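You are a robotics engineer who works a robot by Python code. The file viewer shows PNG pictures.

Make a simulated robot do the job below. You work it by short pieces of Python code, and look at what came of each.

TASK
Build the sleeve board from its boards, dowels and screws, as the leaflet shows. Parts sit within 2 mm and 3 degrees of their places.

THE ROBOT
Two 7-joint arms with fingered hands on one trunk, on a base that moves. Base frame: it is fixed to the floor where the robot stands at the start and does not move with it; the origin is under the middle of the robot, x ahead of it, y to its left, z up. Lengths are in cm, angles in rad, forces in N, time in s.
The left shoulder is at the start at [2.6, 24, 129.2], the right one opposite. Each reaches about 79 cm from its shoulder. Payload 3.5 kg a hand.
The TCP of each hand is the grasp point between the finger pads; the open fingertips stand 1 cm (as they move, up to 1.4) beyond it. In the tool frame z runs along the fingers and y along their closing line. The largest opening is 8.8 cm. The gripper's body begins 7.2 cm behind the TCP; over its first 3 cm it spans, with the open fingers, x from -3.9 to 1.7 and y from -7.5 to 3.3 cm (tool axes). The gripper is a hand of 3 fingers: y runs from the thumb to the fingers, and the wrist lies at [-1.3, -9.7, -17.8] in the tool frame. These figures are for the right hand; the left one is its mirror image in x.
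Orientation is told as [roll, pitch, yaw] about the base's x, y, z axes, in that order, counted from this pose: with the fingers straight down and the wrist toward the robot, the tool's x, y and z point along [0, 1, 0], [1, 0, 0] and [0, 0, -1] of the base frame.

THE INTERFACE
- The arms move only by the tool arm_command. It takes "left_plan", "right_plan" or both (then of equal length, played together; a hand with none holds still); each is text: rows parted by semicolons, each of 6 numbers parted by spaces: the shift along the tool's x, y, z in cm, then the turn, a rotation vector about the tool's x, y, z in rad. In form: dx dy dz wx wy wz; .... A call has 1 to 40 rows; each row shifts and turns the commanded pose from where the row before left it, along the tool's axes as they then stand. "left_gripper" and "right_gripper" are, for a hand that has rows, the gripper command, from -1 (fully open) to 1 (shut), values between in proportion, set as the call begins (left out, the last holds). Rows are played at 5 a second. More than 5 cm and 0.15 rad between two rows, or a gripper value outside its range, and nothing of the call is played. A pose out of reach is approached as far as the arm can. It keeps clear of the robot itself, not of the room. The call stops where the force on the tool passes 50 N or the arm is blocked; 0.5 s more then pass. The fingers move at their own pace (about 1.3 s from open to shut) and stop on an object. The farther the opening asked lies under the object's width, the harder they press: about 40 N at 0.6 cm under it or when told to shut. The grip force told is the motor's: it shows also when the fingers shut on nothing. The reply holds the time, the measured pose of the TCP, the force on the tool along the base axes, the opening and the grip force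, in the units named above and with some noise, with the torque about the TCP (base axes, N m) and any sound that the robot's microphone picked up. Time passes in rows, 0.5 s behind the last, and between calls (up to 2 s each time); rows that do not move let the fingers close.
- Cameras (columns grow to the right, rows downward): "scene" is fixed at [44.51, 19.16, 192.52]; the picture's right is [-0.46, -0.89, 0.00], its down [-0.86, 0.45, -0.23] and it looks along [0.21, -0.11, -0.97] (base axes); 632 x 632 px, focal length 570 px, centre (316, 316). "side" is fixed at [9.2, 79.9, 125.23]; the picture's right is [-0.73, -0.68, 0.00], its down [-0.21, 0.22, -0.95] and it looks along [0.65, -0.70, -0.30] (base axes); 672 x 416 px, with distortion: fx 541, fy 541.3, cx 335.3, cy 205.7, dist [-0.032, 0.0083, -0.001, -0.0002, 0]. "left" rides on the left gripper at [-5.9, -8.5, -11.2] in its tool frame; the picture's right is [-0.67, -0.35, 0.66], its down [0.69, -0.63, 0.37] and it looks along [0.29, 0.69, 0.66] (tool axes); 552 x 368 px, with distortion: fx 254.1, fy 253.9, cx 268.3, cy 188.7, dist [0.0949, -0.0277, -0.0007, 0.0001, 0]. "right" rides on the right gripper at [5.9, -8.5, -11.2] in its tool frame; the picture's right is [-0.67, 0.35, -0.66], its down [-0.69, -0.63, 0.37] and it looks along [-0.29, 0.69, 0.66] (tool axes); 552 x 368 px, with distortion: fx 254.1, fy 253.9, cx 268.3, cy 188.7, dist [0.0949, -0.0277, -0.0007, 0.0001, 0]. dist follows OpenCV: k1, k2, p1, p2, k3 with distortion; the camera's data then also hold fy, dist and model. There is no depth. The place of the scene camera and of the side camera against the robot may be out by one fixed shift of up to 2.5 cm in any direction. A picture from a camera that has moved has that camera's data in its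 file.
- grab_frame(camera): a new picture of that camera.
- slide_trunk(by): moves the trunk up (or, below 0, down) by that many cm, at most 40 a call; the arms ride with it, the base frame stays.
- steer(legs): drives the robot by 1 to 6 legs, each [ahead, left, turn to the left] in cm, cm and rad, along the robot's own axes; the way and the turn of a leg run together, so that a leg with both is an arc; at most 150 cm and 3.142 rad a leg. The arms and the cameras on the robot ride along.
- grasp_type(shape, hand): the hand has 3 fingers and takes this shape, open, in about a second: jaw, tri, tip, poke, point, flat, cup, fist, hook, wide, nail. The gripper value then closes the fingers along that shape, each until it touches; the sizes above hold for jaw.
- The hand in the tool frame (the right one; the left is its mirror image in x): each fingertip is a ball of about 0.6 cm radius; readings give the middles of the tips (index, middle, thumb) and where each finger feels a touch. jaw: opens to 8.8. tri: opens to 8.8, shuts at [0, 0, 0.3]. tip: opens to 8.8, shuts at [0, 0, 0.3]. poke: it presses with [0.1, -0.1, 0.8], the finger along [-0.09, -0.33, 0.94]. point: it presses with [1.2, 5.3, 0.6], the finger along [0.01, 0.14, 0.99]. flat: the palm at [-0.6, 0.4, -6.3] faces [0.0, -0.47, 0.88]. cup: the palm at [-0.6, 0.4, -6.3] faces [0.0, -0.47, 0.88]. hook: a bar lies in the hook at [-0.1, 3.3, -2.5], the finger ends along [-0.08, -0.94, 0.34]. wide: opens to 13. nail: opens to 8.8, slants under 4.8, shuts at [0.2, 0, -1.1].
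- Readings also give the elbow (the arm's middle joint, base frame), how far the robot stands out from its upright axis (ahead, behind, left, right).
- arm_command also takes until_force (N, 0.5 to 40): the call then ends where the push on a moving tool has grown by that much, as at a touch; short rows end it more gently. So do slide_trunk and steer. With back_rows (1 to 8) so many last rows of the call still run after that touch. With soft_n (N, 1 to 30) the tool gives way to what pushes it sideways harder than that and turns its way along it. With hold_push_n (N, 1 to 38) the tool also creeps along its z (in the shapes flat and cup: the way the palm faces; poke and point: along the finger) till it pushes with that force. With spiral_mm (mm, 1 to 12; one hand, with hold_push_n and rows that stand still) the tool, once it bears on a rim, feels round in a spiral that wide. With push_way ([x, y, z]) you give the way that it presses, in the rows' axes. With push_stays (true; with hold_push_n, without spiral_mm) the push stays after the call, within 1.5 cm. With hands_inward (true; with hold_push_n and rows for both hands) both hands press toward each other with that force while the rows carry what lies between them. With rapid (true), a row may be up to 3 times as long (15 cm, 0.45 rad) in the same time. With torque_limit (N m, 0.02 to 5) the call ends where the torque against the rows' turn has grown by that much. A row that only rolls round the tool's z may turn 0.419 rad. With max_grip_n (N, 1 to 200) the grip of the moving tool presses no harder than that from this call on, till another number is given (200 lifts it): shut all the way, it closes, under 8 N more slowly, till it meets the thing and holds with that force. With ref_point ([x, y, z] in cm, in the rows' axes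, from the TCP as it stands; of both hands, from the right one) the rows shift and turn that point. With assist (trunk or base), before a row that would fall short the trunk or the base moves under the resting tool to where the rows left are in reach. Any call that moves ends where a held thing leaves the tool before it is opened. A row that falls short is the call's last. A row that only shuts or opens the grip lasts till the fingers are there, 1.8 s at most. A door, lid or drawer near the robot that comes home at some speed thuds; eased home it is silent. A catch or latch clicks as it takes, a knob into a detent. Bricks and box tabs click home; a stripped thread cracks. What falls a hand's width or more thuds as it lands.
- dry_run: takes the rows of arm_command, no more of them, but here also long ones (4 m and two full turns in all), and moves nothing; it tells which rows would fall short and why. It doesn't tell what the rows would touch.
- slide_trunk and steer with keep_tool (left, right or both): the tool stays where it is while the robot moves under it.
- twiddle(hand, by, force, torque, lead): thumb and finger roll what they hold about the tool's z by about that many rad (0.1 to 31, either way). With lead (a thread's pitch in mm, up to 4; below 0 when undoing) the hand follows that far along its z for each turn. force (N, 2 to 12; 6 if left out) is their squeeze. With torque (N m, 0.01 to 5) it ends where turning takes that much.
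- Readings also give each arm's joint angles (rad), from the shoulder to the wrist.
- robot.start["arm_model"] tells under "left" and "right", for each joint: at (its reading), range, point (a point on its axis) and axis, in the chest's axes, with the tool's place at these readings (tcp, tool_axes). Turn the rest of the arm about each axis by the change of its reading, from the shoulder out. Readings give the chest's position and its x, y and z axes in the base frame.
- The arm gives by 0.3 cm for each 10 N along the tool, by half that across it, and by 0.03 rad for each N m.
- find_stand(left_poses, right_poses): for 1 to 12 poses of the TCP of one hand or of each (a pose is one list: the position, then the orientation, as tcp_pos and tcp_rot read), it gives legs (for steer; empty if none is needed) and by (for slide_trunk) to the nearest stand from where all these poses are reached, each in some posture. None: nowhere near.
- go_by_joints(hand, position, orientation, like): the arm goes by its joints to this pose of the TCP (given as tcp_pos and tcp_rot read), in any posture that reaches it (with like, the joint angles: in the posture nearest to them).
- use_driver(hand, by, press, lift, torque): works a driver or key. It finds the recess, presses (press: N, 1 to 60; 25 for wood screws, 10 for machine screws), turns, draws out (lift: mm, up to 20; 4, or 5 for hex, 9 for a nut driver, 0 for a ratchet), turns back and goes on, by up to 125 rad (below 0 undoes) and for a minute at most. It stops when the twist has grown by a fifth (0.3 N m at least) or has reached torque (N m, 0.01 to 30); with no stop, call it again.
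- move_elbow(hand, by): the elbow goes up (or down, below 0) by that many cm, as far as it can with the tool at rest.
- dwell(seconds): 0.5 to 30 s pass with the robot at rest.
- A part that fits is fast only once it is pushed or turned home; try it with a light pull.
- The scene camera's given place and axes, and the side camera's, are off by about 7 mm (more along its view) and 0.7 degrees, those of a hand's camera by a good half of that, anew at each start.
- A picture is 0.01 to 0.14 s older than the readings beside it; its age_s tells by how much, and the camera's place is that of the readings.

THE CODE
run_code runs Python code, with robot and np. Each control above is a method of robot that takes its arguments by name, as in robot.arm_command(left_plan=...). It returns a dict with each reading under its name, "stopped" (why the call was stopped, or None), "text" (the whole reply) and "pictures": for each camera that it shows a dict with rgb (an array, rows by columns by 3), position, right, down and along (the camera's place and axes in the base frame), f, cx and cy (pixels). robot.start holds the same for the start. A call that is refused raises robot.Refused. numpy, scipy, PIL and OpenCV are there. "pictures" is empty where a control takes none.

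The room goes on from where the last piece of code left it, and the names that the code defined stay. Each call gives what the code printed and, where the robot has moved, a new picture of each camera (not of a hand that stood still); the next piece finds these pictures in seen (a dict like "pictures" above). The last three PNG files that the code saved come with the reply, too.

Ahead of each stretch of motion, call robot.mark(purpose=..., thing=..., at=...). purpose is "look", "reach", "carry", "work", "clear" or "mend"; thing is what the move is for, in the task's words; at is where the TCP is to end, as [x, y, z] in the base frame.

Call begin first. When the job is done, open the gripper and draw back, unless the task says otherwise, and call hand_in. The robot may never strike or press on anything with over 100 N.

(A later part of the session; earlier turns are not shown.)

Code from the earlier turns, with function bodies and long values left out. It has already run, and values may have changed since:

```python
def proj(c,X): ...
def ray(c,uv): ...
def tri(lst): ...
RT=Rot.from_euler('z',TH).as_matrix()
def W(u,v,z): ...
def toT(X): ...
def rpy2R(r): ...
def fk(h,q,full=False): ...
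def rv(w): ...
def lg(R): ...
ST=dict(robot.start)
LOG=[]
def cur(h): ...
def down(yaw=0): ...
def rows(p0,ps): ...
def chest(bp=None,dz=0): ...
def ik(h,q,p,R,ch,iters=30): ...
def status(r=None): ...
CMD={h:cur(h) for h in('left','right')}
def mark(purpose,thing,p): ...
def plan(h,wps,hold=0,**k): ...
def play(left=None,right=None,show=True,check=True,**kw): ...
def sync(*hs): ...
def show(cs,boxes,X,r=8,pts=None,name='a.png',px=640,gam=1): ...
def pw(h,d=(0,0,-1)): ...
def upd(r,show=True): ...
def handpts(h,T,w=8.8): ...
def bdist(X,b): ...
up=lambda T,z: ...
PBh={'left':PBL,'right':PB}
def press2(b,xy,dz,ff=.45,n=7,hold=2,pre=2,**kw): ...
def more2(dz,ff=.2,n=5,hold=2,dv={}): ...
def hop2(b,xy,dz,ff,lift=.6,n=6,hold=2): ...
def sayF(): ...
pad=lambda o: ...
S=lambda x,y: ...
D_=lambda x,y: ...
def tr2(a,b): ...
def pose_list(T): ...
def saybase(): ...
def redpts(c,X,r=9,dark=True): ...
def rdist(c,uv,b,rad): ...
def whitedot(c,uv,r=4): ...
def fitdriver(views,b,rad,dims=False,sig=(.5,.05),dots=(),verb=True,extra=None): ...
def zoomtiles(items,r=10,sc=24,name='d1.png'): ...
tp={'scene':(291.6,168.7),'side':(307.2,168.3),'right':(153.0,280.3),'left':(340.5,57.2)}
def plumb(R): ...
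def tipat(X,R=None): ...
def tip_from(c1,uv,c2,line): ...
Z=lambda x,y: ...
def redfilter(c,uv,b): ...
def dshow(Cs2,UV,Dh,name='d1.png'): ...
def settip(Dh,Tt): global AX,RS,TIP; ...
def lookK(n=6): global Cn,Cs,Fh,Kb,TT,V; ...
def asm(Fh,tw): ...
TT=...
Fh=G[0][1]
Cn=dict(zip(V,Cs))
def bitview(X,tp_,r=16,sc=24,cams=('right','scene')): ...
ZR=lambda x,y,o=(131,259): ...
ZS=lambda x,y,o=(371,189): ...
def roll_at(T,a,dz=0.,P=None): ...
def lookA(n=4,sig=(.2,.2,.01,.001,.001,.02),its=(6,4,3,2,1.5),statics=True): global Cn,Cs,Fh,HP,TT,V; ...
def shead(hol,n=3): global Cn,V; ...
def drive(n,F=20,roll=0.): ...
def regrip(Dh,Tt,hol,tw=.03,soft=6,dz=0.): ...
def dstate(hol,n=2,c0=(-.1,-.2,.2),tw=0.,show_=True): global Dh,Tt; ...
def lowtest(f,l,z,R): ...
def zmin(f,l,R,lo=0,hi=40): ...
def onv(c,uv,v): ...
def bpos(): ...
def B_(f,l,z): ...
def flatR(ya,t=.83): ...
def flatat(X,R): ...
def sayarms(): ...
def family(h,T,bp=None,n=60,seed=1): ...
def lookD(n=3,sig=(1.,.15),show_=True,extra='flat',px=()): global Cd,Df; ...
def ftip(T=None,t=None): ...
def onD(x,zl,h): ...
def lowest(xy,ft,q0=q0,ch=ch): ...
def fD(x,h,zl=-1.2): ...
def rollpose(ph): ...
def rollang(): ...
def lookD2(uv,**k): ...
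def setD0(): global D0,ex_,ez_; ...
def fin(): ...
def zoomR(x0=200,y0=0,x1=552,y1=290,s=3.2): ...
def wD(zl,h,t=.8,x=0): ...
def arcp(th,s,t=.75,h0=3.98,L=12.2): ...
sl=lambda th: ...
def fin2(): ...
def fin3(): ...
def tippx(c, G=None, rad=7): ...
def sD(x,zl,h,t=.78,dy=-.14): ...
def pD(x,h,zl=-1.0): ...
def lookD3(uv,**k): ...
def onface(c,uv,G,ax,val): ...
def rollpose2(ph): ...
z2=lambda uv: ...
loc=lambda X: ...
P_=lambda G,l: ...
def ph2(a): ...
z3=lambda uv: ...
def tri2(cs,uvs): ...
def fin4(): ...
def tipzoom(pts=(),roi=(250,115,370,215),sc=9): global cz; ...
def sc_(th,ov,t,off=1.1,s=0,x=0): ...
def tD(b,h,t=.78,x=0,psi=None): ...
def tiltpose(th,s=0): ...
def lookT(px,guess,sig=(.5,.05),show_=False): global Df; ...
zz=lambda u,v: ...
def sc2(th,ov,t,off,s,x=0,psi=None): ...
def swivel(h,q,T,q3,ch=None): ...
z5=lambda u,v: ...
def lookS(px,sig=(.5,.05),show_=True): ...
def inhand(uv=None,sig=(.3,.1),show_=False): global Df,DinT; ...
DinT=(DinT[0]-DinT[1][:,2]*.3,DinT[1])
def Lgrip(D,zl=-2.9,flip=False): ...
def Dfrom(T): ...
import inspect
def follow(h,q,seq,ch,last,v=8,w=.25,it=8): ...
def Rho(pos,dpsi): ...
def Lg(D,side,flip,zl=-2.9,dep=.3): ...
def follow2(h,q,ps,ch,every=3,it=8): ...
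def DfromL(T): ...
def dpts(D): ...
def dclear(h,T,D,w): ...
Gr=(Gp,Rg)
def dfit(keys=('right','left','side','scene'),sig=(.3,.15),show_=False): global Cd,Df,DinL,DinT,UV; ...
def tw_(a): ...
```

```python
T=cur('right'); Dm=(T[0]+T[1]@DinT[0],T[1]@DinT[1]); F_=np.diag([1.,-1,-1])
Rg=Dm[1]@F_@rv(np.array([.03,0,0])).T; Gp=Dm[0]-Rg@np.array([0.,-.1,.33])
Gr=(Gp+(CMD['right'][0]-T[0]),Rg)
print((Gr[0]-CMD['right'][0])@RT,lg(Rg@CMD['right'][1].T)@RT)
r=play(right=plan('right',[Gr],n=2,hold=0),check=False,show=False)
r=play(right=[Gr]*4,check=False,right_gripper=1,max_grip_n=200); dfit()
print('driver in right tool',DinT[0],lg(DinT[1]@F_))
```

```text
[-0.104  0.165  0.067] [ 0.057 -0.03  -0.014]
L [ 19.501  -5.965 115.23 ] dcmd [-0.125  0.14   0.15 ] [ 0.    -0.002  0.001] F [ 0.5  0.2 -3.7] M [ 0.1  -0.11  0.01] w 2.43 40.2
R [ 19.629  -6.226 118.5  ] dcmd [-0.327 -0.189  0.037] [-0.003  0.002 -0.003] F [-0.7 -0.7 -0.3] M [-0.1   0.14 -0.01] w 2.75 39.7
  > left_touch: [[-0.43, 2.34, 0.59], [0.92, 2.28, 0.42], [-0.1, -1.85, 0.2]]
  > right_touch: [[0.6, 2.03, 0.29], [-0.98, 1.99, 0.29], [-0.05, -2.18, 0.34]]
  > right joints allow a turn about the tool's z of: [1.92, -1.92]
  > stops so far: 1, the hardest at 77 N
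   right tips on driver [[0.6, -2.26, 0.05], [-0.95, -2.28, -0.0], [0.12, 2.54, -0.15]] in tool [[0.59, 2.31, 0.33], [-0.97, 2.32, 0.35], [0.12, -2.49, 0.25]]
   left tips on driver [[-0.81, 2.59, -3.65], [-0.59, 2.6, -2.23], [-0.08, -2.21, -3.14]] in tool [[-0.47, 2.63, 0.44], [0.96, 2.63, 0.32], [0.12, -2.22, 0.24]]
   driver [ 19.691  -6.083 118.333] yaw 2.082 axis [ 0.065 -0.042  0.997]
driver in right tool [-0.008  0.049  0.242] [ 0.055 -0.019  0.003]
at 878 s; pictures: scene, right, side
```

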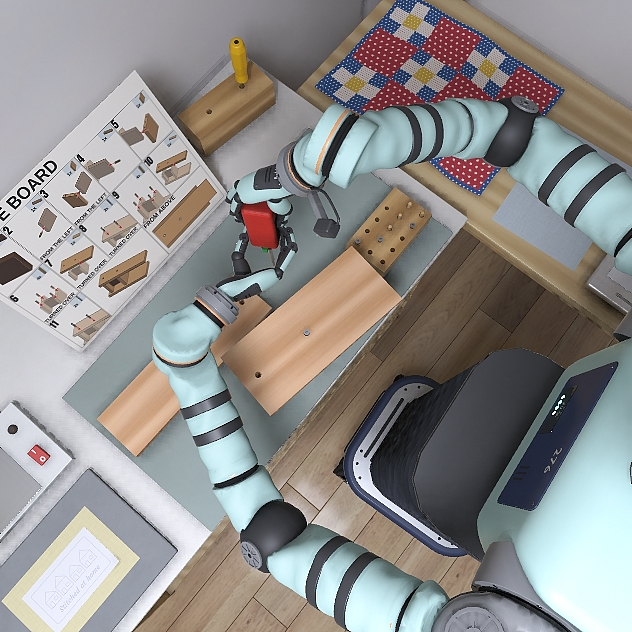

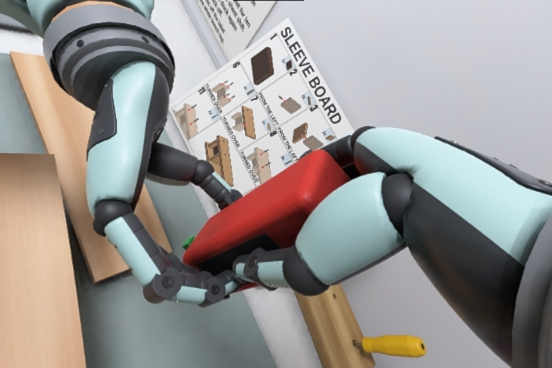

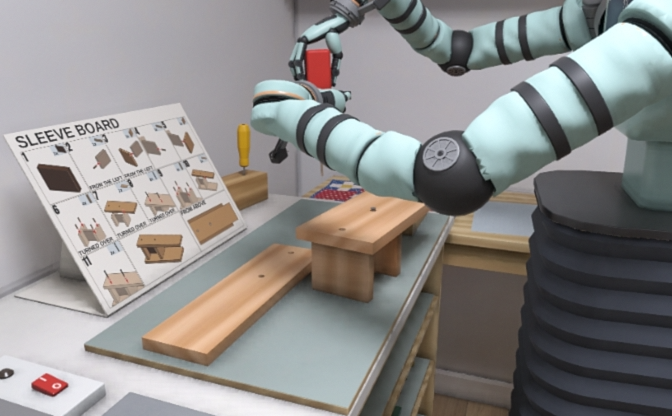

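```python
TLc=CMD['left']; back=(TLc[0]-TLc[1][:,2]*8,TLc[1])
mark('clear','electric driver (left hand lets go)',back[0])
r=play(left=[TLc]*2+plan('left',[back],v=2.6),left_gripper=-.8); dfit(show_=True)
print('driver in right tool',DinT[0],lg(DinT[1]@F_),'tip',DinT[0]+DinT[1]@[0,0,-16.55])
e=LOG[245]; print(e['left_joint angles'],e['left_tcp_rot'],toT(np.array(e['left_tcp_pos'])),PBh)
```

```text
L [ 14.653   0.627 115.18 ] dcmd [-0.355  0.2    0.054] [-0.004  0.001  0.001] F [-0.5  0.1  0.3] M [-0.02 -0.02  0.03] w 7.86 0.1
R [ 19.562  -6.154 118.35 ] dcmd [-0.394 -0.117 -0.113] [-0.004 -0.003 -0.004] F [ 0.  -0.2  0. ] M [-0.01  0.02  0.06] w 2.75 40.1
  > right_touch: [[0.66, 1.96, 0.32], [-0.94, 2.06, 0.25], [0.05, -2.23, 0.35]]
  > left joints allow a turn about the tool's z of: [2.094, -3.84]
  > stops so far: 1, the hardest at 77 N
   right tips on driver [[0.51, -2.37, -0.04], [-0.93, -2.36, 0.02], [0.1, 2.44, -0.15]] in tool [[0.59, 2.31, 0.33], [-0.85, 2.32, 0.25], [0.12, -2.49, 0.25]]
   left tips on driver [[7.18, 5.53, -4.15], [7.28, 5.43, -2.61], [8.06, -3.65, -3.89]] in tool [[-0.61, 4.64, 0.26], [0.94, 4.59, 0.28], [0.04, -4.57, 0.23]]
   driver [ 19.617  -5.977 118.233] yaw 2.096 axis [ 0.048 -0.056  0.997]
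driver in right tool [ 0.052 -0.049  0.194] [ 0.039 -0.012 -0.012] tip [-0.152 -0.686 16.73 ]
[0.14, 0.553, -0.332, 2.11, 0.949, -1.11, 0.368] [-0.1, -0.359, -0.091] [ 7.56  11.238 98.62 ] {'left': array([-0.15,  0.17,  0.33]), 'right': array([0.14, 0.06, 0.28])}
at 882 s; pictures: scene, left, side, e1.png
```

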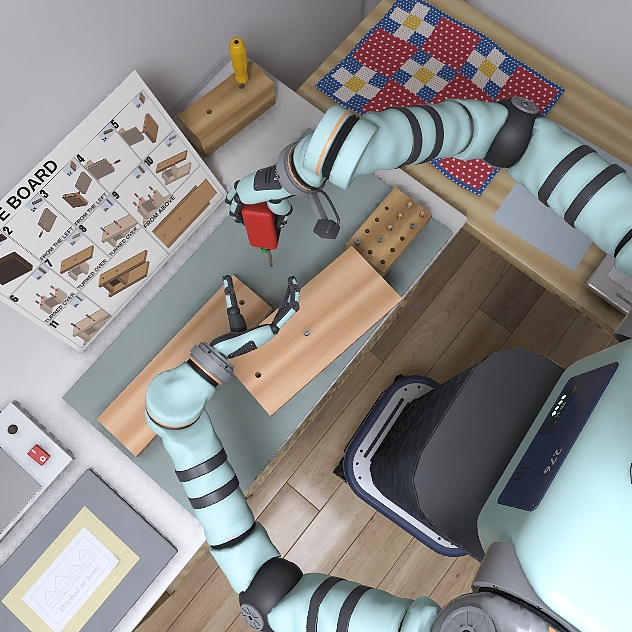

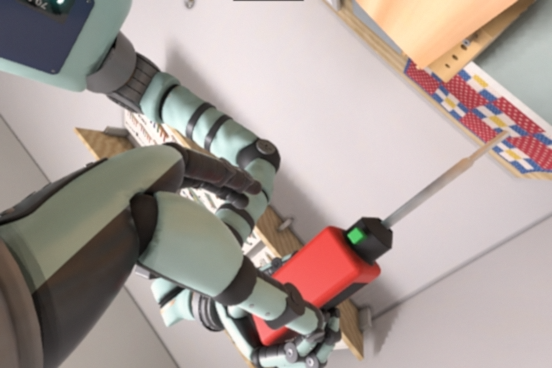

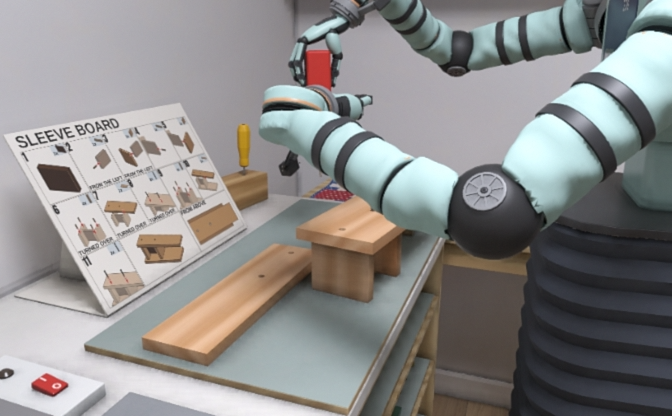

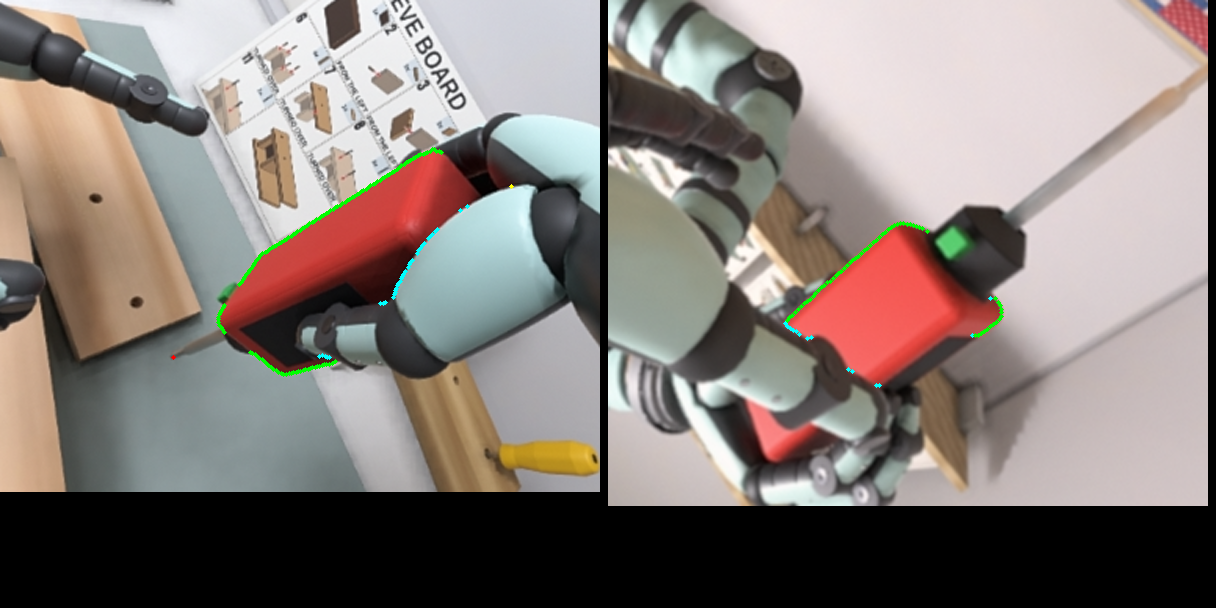

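```python
lookA()
holA=P_(Fh,(0,1.27,.9)); holB=P_(Fh,(0,12.07,.9)); print(toT(holA),toT(holB))
show([Cn['scene'],Cn['left'],Cn['right']],[Fh],holA,r=4,pts=np.array([holA,holA+[0,0,.45]]),px=420)
```

```text
foot [ 7.34  -1.646 97.02 ] -0.162
  left [ 14.693   0.599 114.923] [-0.315  0.172 -0.203] [[-0.61, 4.64, 0.26], [0.94, 4.59, 0.28], [0.04, -4.57, 0.23]]
  right [ 19.671  -5.956 118.308] [-0.284  0.081 -0.155] [[0.59, 2.31, 0.33], [-0.85, 2.32, 0.25], [0.12, -2.49, 0.25]]
[ 7.544 -0.392 97.92 ] [ 9.282 10.267 97.917]
at 882 s; pictures: a.png
```

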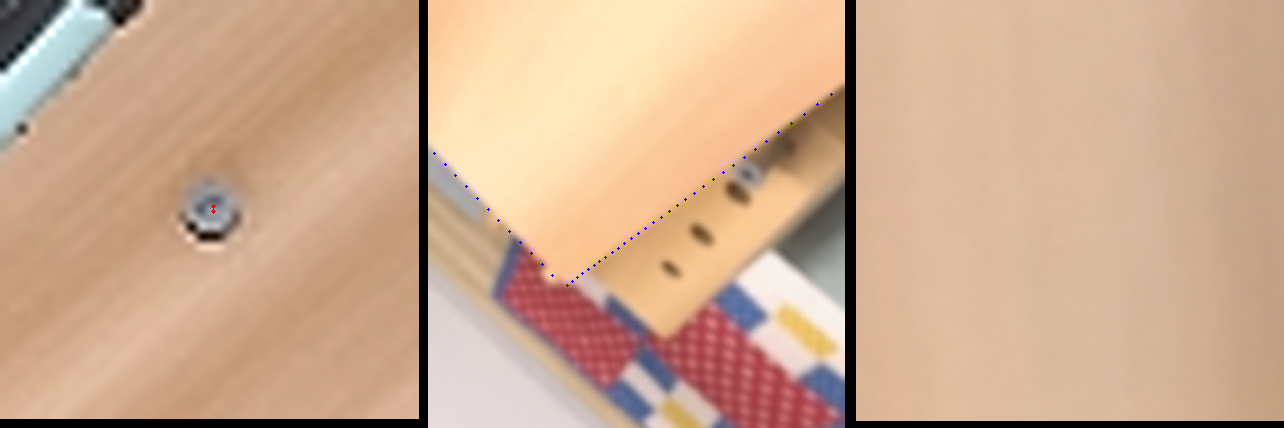

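```python
sync(); ch=chest()
RLp=rpy2R([-0.1,-0.359,-0.091])
def pokeT(b,x,y,dz=0.,R=None):
    R=RLp if R is None else R
    return b['t']+b['R']@[x,y,.9]+[0,0,.62+dz]-R@PBh['left'],R
TIP=DinT[0]+DinT[1]@[0,0,-16.55]; AX=-DinT[1][:,2]; print(TIP,AX)
RS=down(.5)
TLc=CMD['left']; Lp=pokeT(Fh,-2.3,12.0); a=lg(RLp@TLc[1].T); print(a@RT)
PL=plan('left',[(W(8,13,110),rv(a*.55)@TLc[1]),up(Lp,3.5),up(Lp,.2)],v=3,w=.14,blend=3)
RA=tipat(holA+[0,0,.45+1.0],RS)
PR=[CMD['right']]*6+plan('right',[up(RA,1.8),RA],v=2.2,blend=1.5)
n=max(len(PL),len(PR)); PLx=PL+[PL[-1]]*(n-len(PL)); PRx=PR+[PR[-1]]*(n-len(PR)); print(len(PL),len(PR))
for i in range(0,n,2):
    Di=Dfrom(PRx[i]); X,r_=handpts('left',PLx[i],1); XR,rR=handpts('right',PRx[i],4.1)
    print(i,'left-driver %.1f'%dclear('left',PLx[i],Di,1),'hands %.1f'%(np.linalg.norm(X[:,None]-XR[None],axis=2)-r_[:,None]-rR[None]).min(),'left-foot %.1f'%(bdist(X,Fh)-r_)[3:].min(),'tip',np.round(toT(P_(Di,(0,0,-16.55))),1))
follow2('left',ST['left_joint angles'],PL,ch,3); follow2('right',ST['right_joint angles'],PR,ch,8)
print(robot.dry_run(left_plan=rows(cur('left'),PLx),right_plan=rows(cur('right'),PRx))['text'])
```

```text
[-0.152 -0.686 16.73 ] [-0.012 -0.039  0.999]
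[-0.362  1.753  1.185]
19 16
0 left-driver 5.2 hands 7.2 left-foot 8.9 tip [ 18.7  -5.2 101.7]
2 left-driver 7.6 hands 9.7 left-foot 8.2 tip [ 18.7  -5.2 101.7]
4 left-driver 10.6 hands 13.0 left-foot 7.9 tip [ 18.7  -5.2 101.7]
6 left-driver 13.4 hands 15.9 left-foot 8.7 tip [ 18.3  -5.1 101.6]
8 left-driver 14.2 hands 16.7 left-foot 11.3 tip [ 15.8  -4.  101.5]
10 left-driver 12.5 hands 14.8 left-foot 10.4 tip [ 12.6  -2.6 101.4]
12 left-driver 9.1 hands 12.2 left-foot 8.5 tip [  9.3  -1.2 101.2]
14 left-driver 7.4 hands 10.1 left-foot 6.7 tip [ 7.5 -0.4 99.8]
16 left-driver 7.8 hands 10.7 left-foot 4.0 tip [ 7.5 -0.4 99.4]
18 left-driver 8.7 hands 12.1 left-foot 1.7 tip [ 7.5 -0.4 99.4]
0 [ 0.66  0.52 -0.42  1.51 -1.3   1.33 -0.  ] dq 0.02 0.00 0.000 el [-14.  32. 110.] wr [ 12.  21. 116.] tcp [ 14.   1. 115.]
3 [ 0.46  0.59 -0.34  1.73 -1.3   1.09  0.42] dq 0.17 0.00 0.000 el [-19.  34. 107.] wr [  6.  24. 114.] tcp [ 13.   5. 114.]
6 [ 0.27  0.69 -0.28  1.95 -1.37  0.81  0.96] dq 0.19 0.00 0.000 el [-25.  38. 107.] wr [  0.  26. 114.] tcp [ 10.   9. 112.]
9 [ 0.15  0.87 -0.29  2.11 -1.57  0.54  1.67] dq 0.27 0.00 0.000 el [-29.  42. 110.] wr [ -4.  28. 115.] tcp [  8.  13. 110.]
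12 [ 0.15  0.81 -0.33  2.2  -2.33  0.68  2.57] dq 0.22 0.00 0.000 el [-29.  40. 108.] wr [ -6.  25. 115.] tcp [  7.  12. 107.]
15 [ 0.16  0.61 -0.3   2.21 -2.75  1.12  2.87] dq 0.14 0.00 0.000 el [-28.  35. 104.] wr [ -6.  22. 115.] tcp [  7.  11. 103.]
18 [ 0.11  0.49 -0.3   2.13 -2.83  1.17  2.84] dq 0.03 0.00 0.000 el [-30.  32. 102.] wr [ -5.  21. 112.] tcp [ 7. 11. 99.]
0 [ 1.17  0.59 -0.65  1.66  1.5  -1.79  1.17] dq 0.01 0.00 0.000 el [ -0. -36. 123.] wr [ 12. -13. 136.] tcp [ 20.  -6. 118.]
8 [ 1.19  0.59 -0.71  1.76  1.52 -1.85  1.32] dq 0.08 0.00 0.000 el [ -0. -36. 123.] wr [  9. -11. 136.] tcp [ 17.  -5. 118.]
15 [ 1.28  0.53 -0.91  1.98  1.54 -2.01  1.73] dq 0.01 0.00 0.000 el [  1. -33. 124.] wr [  0.  -6. 134.] tcp [  8.   0. 116.]
every row is in reach
left fingertips at the last pose, as now bent (base frame): [[62.7, 20.4, 100.4], [62.9, 21.9, 100.3], [54.1, 21.8, 97.2]]
right fingertips at the last pose, as now bent (base frame): [[64.6, 14.2, 116.1], [65.8, 13.2, 116.0], [62.1, 10.0, 116.1]]
at 882 s; pictures: scene, side
```

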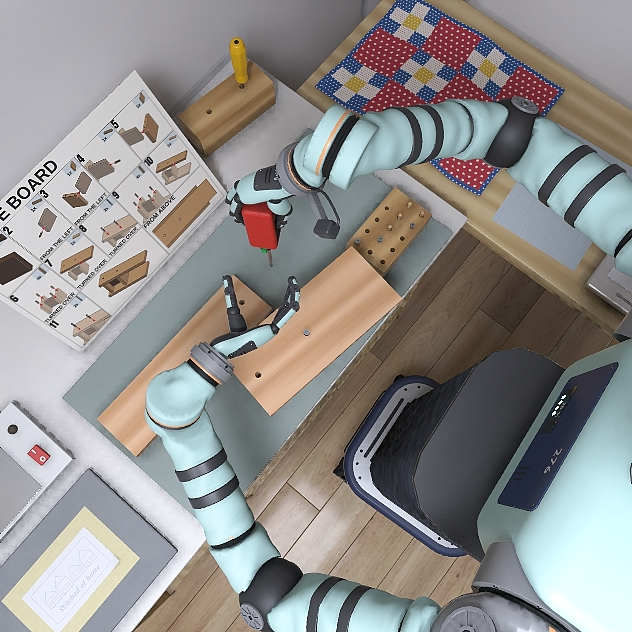

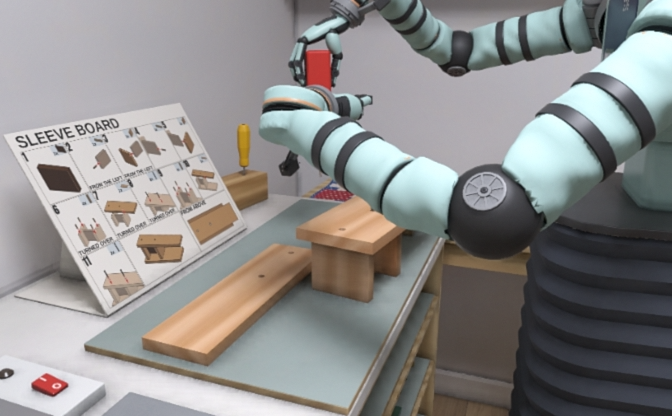

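```python
def jway(h,q0,q1,ch,k=6):
    out=[]
    for s in np.linspace(0,1,k+1)[1:]:
        p,R=fk(h,np.array(q0)*(1-s)+np.array(q1)*s); out.append((ch[0]+ch[1]@p,ch[1]@R))
    return out
q1=ik('left',[0.14,0.553,-0.332,2.11,0.949,-1.11,0.368],*up(Lp,4),ch)[0]
J=jway('left',ST['left_joint angles'],q1,ch)
for T in J: print(np.round(toT(T[0]),1),np.round(T[1][:,2]@RT,2),np.round(T[1][:,1]@RT,2))
pp=[W(11,7,114.5),W(8.5,11,113),W(7.5,13,111),W(7,13,108.5),W(7,12,105.5)]
PL=plan('left',[(p,T[1]) for p,T in zip(pp,J[:5])]+[up(Lp,3.5),up(Lp,.2)],v=3,w=.14,blend=2)
PR=[CMD['right']]*8+plan('right',[up(RA,1.8),RA],v=2.2,blend=1.5)
n=max(len(PL),len(PR)); PLx=PL+[PL[-1]]*(n-len(PL)); PRx=PR+[PR[-1]]*(n-len(PR)); print(len(PL),len(PR))
for i in range(0,n,2):
    Di=Dfrom(PRx[i]); X,r_=handpts('left',PLx[i],1); XR,rR=handpts('right',PRx[i],4.1)
    print(i,'left-driver %.1f'%dclear('left',PLx[i],Di,1),'hands %.1f'%(np.linalg.norm(X[:,None]-XR[None],axis=2)-r_[:,None]-rR[None]).min(),'left-foot %.1f'%(bdist(X,Fh)-r_)[3:].min(),'tip',np.round(toT(P_(Di,(0,0,-16.55))),1))
follow2('left',ST['left_joint angles'],PL,ch,2)
print(robot.dry_run(left_plan=rows(cur('left'),PLx),right_plan=rows(cur('right'),PRx))['text'])
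```

```text
[ 16.8   2.4 120.6] [ 0.76 -0.63  0.17] [-0.64 -0.7   0.32]
[ 19.3   6.4 122.6] [ 0.91 -0.39  0.12] [-0.37 -0.68  0.64]
[ 20.7  10.3 120.4] [ 0.97 -0.23 -0.12] [-0.02 -0.54  0.84]
[ 19.6  12.4 114.8] [ 0.87 -0.18 -0.46] [ 0.36 -0.4   0.84]
[ 14.9  12.2 108.2] [ 0.62 -0.22 -0.76] [ 0.67 -0.36  0.65]
[  6.9  10.9 102.8] [ 0.26 -0.25 -0.93] [ 0.82 -0.44  0.35]
22 18
0 left-driver 5.4 hands 7.4 left-foot 8.8 tip [ 18.7  -5.2 101.7]
2 left-driver 8.9 hands 11.1 left-foot 6.9 tip [ 18.7  -5.2 101.7]
4 left-driver 12.9 hands 15.1 left-foot 4.9 tip [ 18.7  -5.2 101.7]
6 left-driver 15.8 hands 18.1 left-foot 3.5 tip [ 18.7  -5.2 101.7]
8 left-driver 17.1 hands 19.7 left-foot 5.0 tip [ 18.3  -5.1 101.6]
10 left-driver 15.8 hands 18.4 left-foot 7.5 tip [ 15.8  -4.  101.5]
12 left-driver 13.1 hands 15.7 left-foot 9.6 tip [ 12.6  -2.6 101.4]
14 left-driver 10.0 hands 12.8 left-foot 8.5 tip [  9.3  -1.2 101.2]
16 left-driver 7.9 hands 10.6 left-foot 7.2 tip [ 7.5 -0.4 99.8]
18 left-driver 7.5 hands 10.3 left-foot 5.6 tip [ 7.5 -0.4 99.4]
20 left-driver 8.5 hands 11.7 left-foot 2.3 tip [ 7.5 -0.4 99.4]
0 [ 0.65  0.52 -0.41  1.51 -1.3   1.33 -0.03] dq 0.03 0.00 0.000 el [-14.  32. 109.] wr [ 12.  21. 116.] tcp [ 14.   1. 115.]
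2 [ 0.45  0.5  -0.3   1.64 -1.22  1.23 -0.01] dq 0.12 0.00 0.000 el [-19.  32. 106.] wr [  7.  24. 112.] tcp [ 13.   4. 115.]
4 [ 0.23  0.43 -0.18  1.77 -1.13  1.11  0.04] dq 0.10 0.00 0.000 el [-26.  31. 103.] wr [  2.  25. 108.] tcp [ 10.   8. 114.]
6 [ 0.05  0.34 -0.11  1.88 -1.07  0.95  0.16] dq 0.09 0.00 0.000 el [-31.  29. 101.] wr [ -3.  25. 106.] tcp [  9.  10. 113.]
8 [-0.07  0.29 -0.11  2.   -1.05  0.73  0.38] dq 0.13 0.00 0.000 el [-35.  27. 100.] wr [ -7.  24. 105.] tcp [  8.  12. 112.]
10 [-0.15  0.32 -0.16  2.11 -1.06  0.41  0.7 ] dq 0.18 0.00 0.000 el [-37.  28. 100.] wr [-10.  23. 106.] tcp [  7.  13. 111.]
12 [-0.08  0.65 -0.4   2.22 -0.97 -0.16  1.2 ] dq 0.32 0.00 0.000 el [-36.  36. 104.] wr [-11.  22. 108.] tcp [  7.  13. 109.]
14 [ 0.1   0.91 -0.62  2.3  -0.46 -0.57  1.28] dq 0.26 0.00 0.000 el [-31.  42. 109.] wr [-11.  21. 110.] tcp [  7.  13. 107.]
16 [ 0.28  1.02 -0.74  2.32 -0.   -0.76  1.28] dq 0.22 0.00 0.000 el [-27.  44. 113.] wr [-10.  21. 113.] tcp [  7.  12. 105.]
18 [ 0.52  1.12 -0.9   2.27  0.42 -0.78  1.23] dq 0.21 0.00 0.000 el [-23.  45. 117.] wr [ -7.  21. 115.] tcp [  7.  11. 103.]
20 [ 0.57  1.09 -0.99  2.17  0.51 -0.72  1.16] dq 0.04 0.00 0.000 el [-21.  44. 117.] wr [ -5.  21. 113.] tcp [  7.  11. 100.]
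21 [ 0.56  1.08 -0.99  2.16  0.49 -0.71  1.16] dq 0.02 0.00 0.000 el [-21.  44. 117.] wr [ -5.  21. 112.] tcp [ 7. 11. 99.]
every row is in reach
left fingertips at the last pose, as now bent (base frame): [[62.7, 20.3, 100.4], [62.9, 21.8, 100.3], [54.1, 21.7, 97.2]]
right fingertips at the last pose, as now bent (base frame): [[64.6, 14.2, 116.1], [65.8, 13.2, 116.0], [62.1, 10.0, 116.1]]
at 882 s; pictures: scene, side
```

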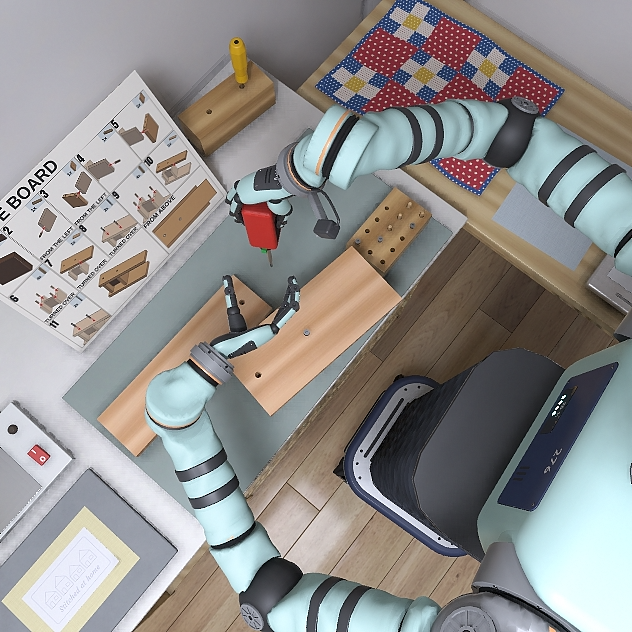

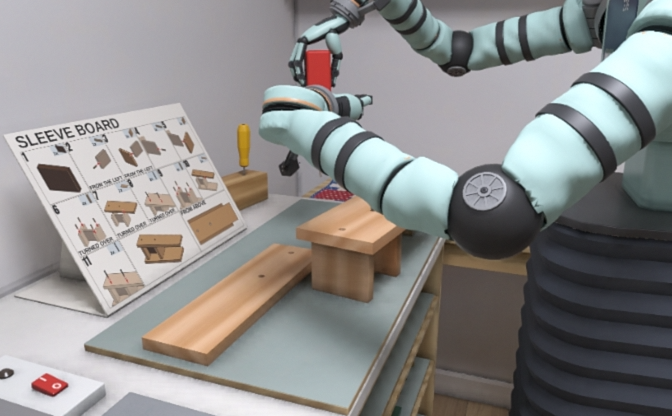

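```python
pp=[W(11,7.5,116.5),W(8.5,11.5,115),W(7.5,13,112.5),W(7,13,109),W(7,12,105.5)]
PL=plan('left',[(p,T[1]) for p,T in zip(pp,J[:5])]+[up(Lp,3.5),up(Lp,.25)],v=3,w=.14,blend=2)
mark('reach','foot (hold it down) and the screw in it',RA[0])
upd(robot.grasp_type(shape='poke',hand='left'),False)
r=play(left=PL,right=PR); sayarms()
```

```text
L [ 6.899 10.682 99.12 ] dcmd [ 0.049 -0.174  0.102] [0.002 0.001 0.   ] F [ 0.8 -0.4  0.1] M [ 0.    0.01 -0.03] w 0.02 0.2
R [  8.171   0.177 116.31 ] dcmd [0.097 0.107 0.21 ] [ 0.008 -0.     0.004] F [-0.6  0.5  0.7] M [-0.   -0.01 -0.01] w 2.73 40.2
  > right_touch: [[0.39, 2.11, 0.25], [-0.9, 1.98, 0.28], [0.23, -2.16, 0.38]]
  > left joints allow a turn about the tool's z of: [5.061, -1.745]
  > right joints allow a turn about the tool's z of: [1.396, -2.269]
  > stops so far: 1, the hardest at 77 N
left [ 0.57  1.08 -0.98  2.17  0.5  -0.73  1.16] elbow [-22.  44. 117.]
right [ 1.26  0.51 -0.88  1.99  1.55 -2.04  1.73] elbow [  1. -33. 124.]
chest [-36.008  -5.413 128.97 ] pitch 0.026 [-36.5, 9.0] [48.0, 25.4, 54.9, 36.0]
at 890 s; pictures: scene, right, left, side
```

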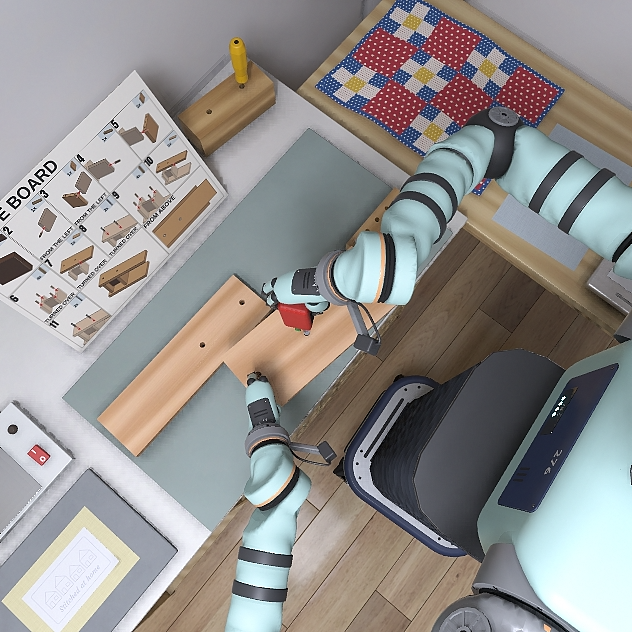

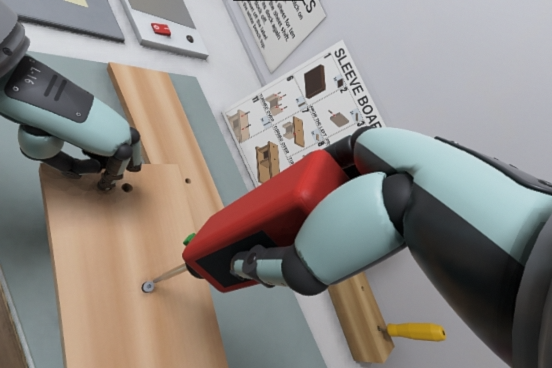

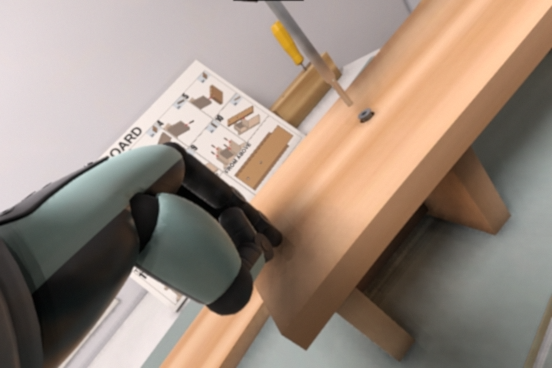

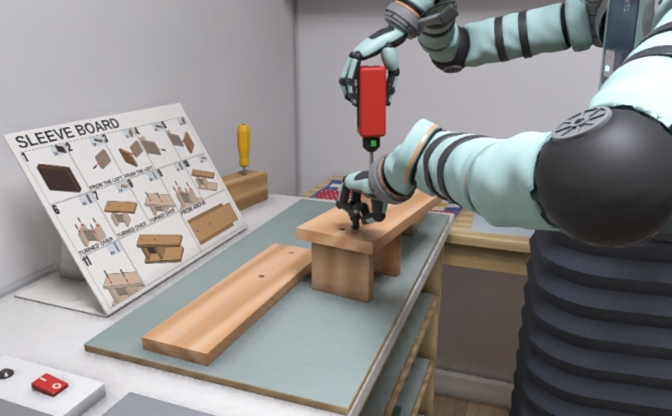

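```python
mark('work','foot: hold it down',Lp[0])
r=play(left=[CMD['left']]*7,check=False,hold_push_n=34,push_way=pw('left'),push_stays=True); sync('left')
def lookT(hol,hh,n=5,r=22,sc=14):
    global tp
    lookA(n); tp=TT['right'][0]+TT['right'][1]@TIP; X=P_(Fh,hol)+[0,0,hh] if len(np.shape(hol)) and np.abs(hol).max()<20 else hol
    zoomtiles([(Cn[k],proj(Cn[k],(X+tp)/2)[0],np.array([X,tp])) for k in('left','right')],r=r,sc=sc)
    print('\nmodel head',toT(X),'tip',toT(tp)); return X
X=lookT((0,1.27,.9),.45)
```

```text
L [ 6.782 10.764 98.62 ] dcmd [-0.068 -0.092 -0.398] [-0.005 -0.019  0.002] F [-2.8  3.3 33.3] M [-0.16 -0.17  0.02] w 0.02 0.1
R [  7.969   0.111 116.4  ] dcmd [-0.105  0.041  0.3  ] [ 0.009 -0.001  0.004] F [-0.7  0.6 -0.8] M [ 0.01 -0.01 -0.01] w 2.79 39.9
  > left_touch: [[0.02, 0.52, 0.8], -, -]
  > right_touch: [[0.04, 2.14, 0.32], [-0.78, 2.07, 0.35], [0.09, -2.25, 0.29]]
  > left joints allow a turn about the tool's z of: [4.887, -1.745]
  > stops so far: 1, the hardest at 77 N
foot [ 7.364 -1.67  97.016] -0.163
  left [ 6.865 10.89  98.5  ] [ 0.083  0.125 -0.12 ] [[-0.09, 0.13, 0.36], [0.7, -0.33, -3.99], [-0.5, -0.25, -3.35]]
  right [  7.97    0.076 116.358] [-0.103  0.006  0.258] [[0.15, 2.3, 0.27], [-0.85, 2.32, 0.25], [0.05, -2.41, 0.24]]
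(332, 79) (130, 261) 
model head [ 7.569 -0.417 98.366] tip [ 7.419 -0.243 99.626]
at 891 s; pictures: scene, left, side, d1.png
```

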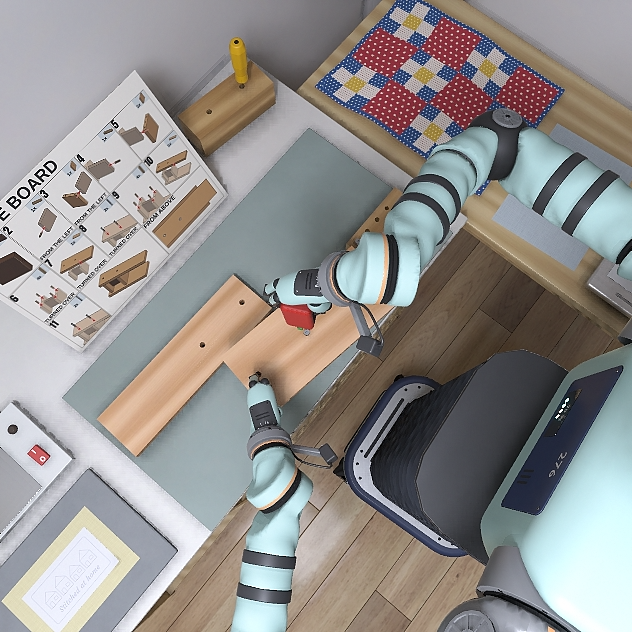

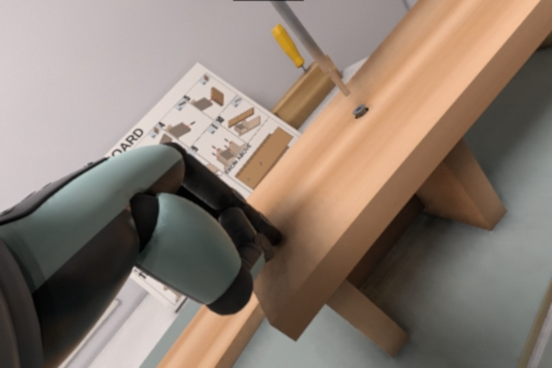

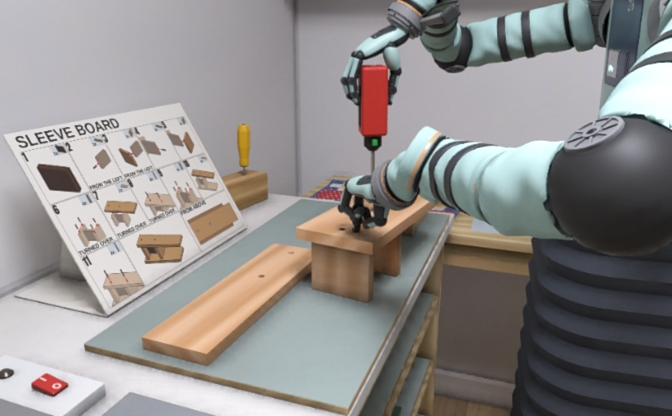

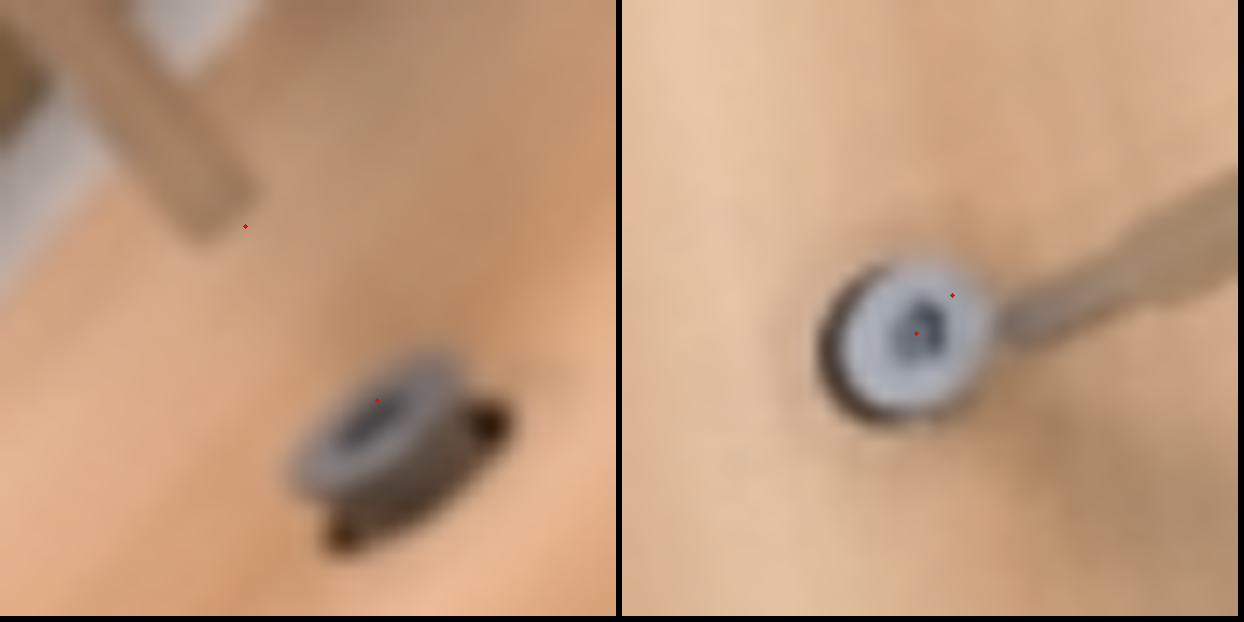

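```python
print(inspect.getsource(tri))
def tri2(ul,ur,ks=('left','right')):
    A=np.zeros((3,3));b=np.zeros(3);L=[]
    for k,uv in zip(ks,(ul,ur)):
        c=Cn[k]; d=ray(c,np.array(uv,float))[0]; d/=np.linalg.norm(d); Pm=np.eye(3)-np.outer(d,d); A+=Pm; b+=Pm@c['t']; L.append((c['t'],Pm))
    X=np.linalg.solve(A,b); return X,sum(np.linalg.norm(Pm@(X-t)) for t,Pm in L)
tpx,e1=tri2((348.3,94.4),(157.2,284.8)); hd,e2=tri2((358.9,109.1),(151.1,284.8))
print('tip',toT(tpx),e1,'head',toT(hd),e2,'tip in tool',TT['right'][1].T@(tpx-TT['right'][0]))
dfit(keys=('right','side','scene')); print('driver in right tool',DinT[0],lg(DinT[1]@F_),'tip',DinT[0]+DinT[1]@[0,0,-16.55])
```

```text
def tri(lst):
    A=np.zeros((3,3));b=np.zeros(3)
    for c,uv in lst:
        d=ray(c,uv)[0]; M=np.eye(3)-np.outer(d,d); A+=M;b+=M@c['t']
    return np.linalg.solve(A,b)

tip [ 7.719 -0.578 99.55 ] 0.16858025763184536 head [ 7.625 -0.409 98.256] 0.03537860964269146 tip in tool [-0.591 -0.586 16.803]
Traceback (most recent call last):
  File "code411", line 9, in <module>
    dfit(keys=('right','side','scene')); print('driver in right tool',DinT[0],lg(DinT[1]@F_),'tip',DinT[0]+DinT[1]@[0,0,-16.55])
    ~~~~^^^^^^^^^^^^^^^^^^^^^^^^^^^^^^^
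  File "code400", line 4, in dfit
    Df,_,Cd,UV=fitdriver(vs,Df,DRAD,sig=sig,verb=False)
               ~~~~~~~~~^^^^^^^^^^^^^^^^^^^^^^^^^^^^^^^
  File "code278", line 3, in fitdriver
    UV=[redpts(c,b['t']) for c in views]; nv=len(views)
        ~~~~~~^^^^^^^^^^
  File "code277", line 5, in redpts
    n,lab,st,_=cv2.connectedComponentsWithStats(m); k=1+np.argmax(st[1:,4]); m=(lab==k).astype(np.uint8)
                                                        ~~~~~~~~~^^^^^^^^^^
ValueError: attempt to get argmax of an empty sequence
at 891 s; pictures: none, as the robot has not moved
```

```python
Df=Dfrom(cur('right'))
dfit(keys=('right','side','scene'),show_=True); print('driver in right tool',DinT[0],lg(DinT[1]@F_),'tip',DinT[0]+DinT[1]@[0,0,-16.55])
for e in LOG[-7:]: print(e['clock'],e['right_fingertips'],e.get('right_touch'),e['right_ft_torque'])
```

```text
right tips on driver [[0.36, -2.33, 0.0], [-0.64, -2.41, -0.01], [0.01, 2.36, -0.12]] in tool [[0.15, 2.3, 0.27], [-0.85, 2.32, 0.25], [0.05, -2.41, 0.24]]
   driver [  7.971   0.015 116.19 ] yaw 2.020 axis [0.009 0.039 0.999]
driver in right tool [-0.081 -0.047  0.191] [ 0.03  -0.037  0.054] tip [-0.682 -0.563 16.722]
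875.0 [[0.61, 3.77, 0.34], [-0.89, 3.77, 0.31], [0.04, -3.89, 0.34]] [None, None, [0.68, -2.2, -5.16]] [0.01, -0.01, 0.01]
876.3 [[0.46, 3.81, 0.36], [-0.89, 3.77, 0.31], [0.05, -3.86, 0.24]] None [0.0, 0.0, -0.03]
878.3 [[0.59, 2.31, 0.33], [-0.97, 2.32, 0.35], [0.12, -2.49, 0.25]] [[0.6, 2.03, 0.29], [-0.98, 1.99, 0.29], [-0.05, -2.18, 0.34]] [-0.15, 0.09, -0.01]
882.4 [[0.59, 2.31, 0.33], [-0.85, 2.32, 0.25], [0.12, -2.49, 0.25]] [[0.66, 1.96, 0.32], [-0.94, 2.06, 0.25], [0.05, -2.23, 0.35]] [-0.02, 0.01, 0.06]
884.0 [[0.59, 2.31, 0.33], [-0.85, 2.32, 0.25], [0.12, -2.49, 0.25]] [[0.65, 1.98, 0.32], [-0.91, 1.95, 0.23], [-0.1, -2.23, 0.24]] [0.0, -0.02, -0.01]
889.6 [[0.35, 2.31, 0.27], [-0.85, 2.32, 0.25], [0.19, -2.38, 0.26]] [[0.39, 2.11, 0.25], [-0.9, 1.98, 0.28], [0.23, -2.16, 0.38]] [0.0, -0.01, -0.01]
891.1 [[0.15, 2.3, 0.27], [-0.85, 2.32, 0.25], [0.05, -2.41, 0.24]] [[0.04, 2.14, 0.32], [-0.78, 2.07, 0.35], [0.09, -2.25, 0.29]] [0.01, -0.01, -0.01]
at 891 s; pictures: e1.png
```

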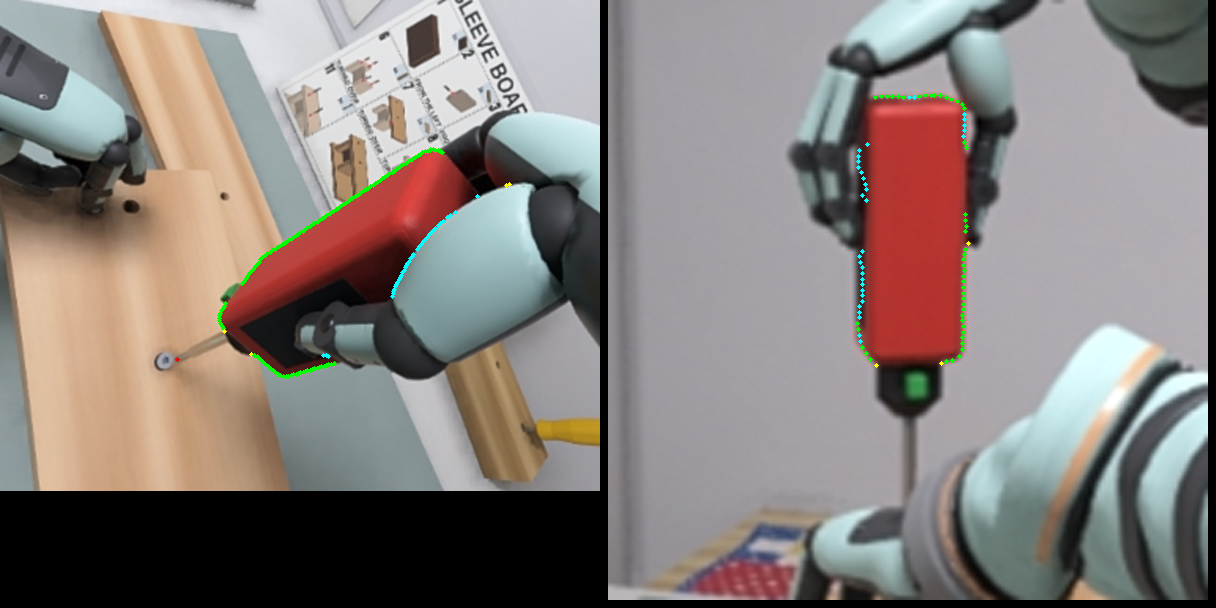

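```python
TIP=np.array([-.61,-.58,16.78]); AX=-DinT[1][:,2]
d=hd-tpx; d[2]+=.5; print(d@RT)
T1=(CMD['right'][0]+d,CMD['right'][1])
mark('work','screw through the foot into the inner post',T1[0]-[0,0,1.])
r=play(right=plan('right',[T1],n=3),check=False)
r=robot.use_driver(hand='right',by=40,press=25,torque=2.0); upd(r,False); sync('right'); status(r); print(r['text'])
```

```text
[-0.094  0.169 -0.794]
L [ 6.944 10.761 98.51 ] dcmd [ 0.162 -0.003 -0.11 ] [-0.     0.     0.001] F [ 0.3  3.2 33.4] M [-0.13 -0.21  0.05] w 0.02 0.0
R [  8.179   0.196 115.48 ] dcmd [ 0.199 -0.044  0.174] [ 0.009 -0.001  0.004] F [ 0.7  0.1 -0.4] M [ 0.02 -0.01  0.03] w 2.77 40.3
  > left_touch: [[-0.08, 0.36, 0.79], -, -]
  > right_touch: [[0.05, 1.93, 0.36], [-0.86, 2.07, 0.32], [-0.46, -2.12, 0.23]]
  > right joints allow a turn about the tool's z of: [1.396, -2.269]
  > stops so far: 1, the hardest at 77 N
Traceback (most recent call last):
  File "code413", line 6, in <module>
    r=robot.use_driver(hand='right',by=40,press=25,torque=2.0); upd(r,False); sync('right'); status(r); print(r['text'])
Refused: null is not a number from 0 to 20
at 893 s; pictures: scene, right, side
```

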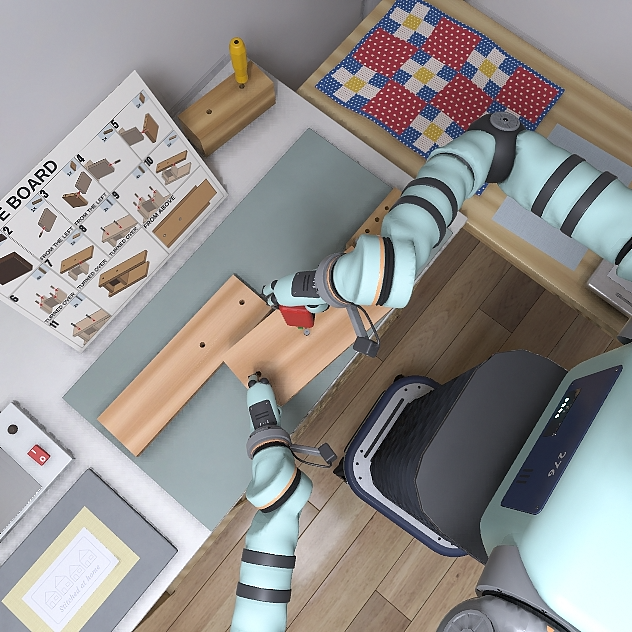

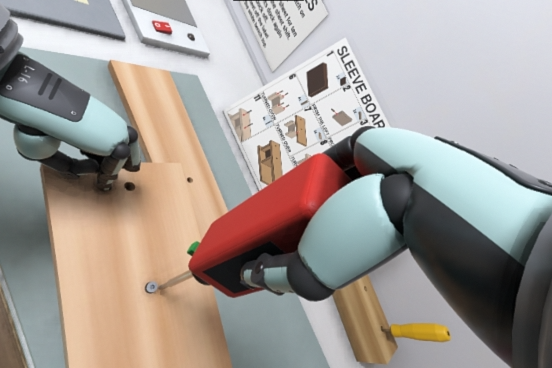

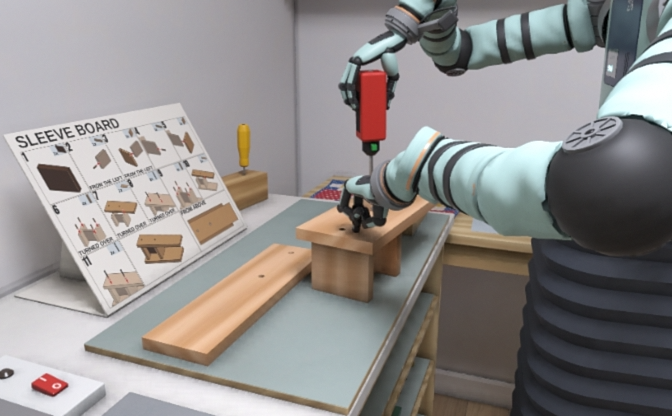

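```python
Df=Dfrom(cur('right'))
dfit(keys=('right','side','scene'),show_=True); print('driver in right tool',DinT[0],lg(DinT[1]@F_),'tip',DinT[0]+DinT[1]@[0,0,-16.55])
TIP=DinT[0]+DinT[1]@[0,0,-16.6]
X=lookT((0,1.27,.9),.35)
```

```text
right tips on driver [[0.22, -2.37, 0.02], [-0.7, -2.37, -0.03], [-0.07, 2.42, -0.16]] in tool [[0.07, 2.25, 0.24], [-0.85, 2.32, 0.25], [-0.55, -2.51, 0.2]]
   driver [  8.299  -0.057 115.336] yaw 2.145 axis [0.012 0.05  0.999]
driver in right tool [-0.309 -0.094  0.146] [ 0.041 -0.044 -0.069] tip [-1.057 -0.753 16.666]
foot [ 7.379 -1.674 97.011] -0.163
  left [ 7.001 10.899 98.478] [ 0.218  0.134 -0.142] [[-0.21, 0.12, 0.34], [0.7, -0.33, -3.99], [-0.5, -0.25, -3.35]]
  right [  8.245   0.31  115.447] [0.266 0.071 0.141] [[0.07, 2.25, 0.24], [-0.85, 2.32, 0.25], [-0.55, -2.51, 0.2]]
(336, 82) (134, 265) 
model head [ 7.584 -0.42  98.26 ] tip [ 8.095 -0.829 98.719]
at 893 s; pictures: e1.png, d1.png
```

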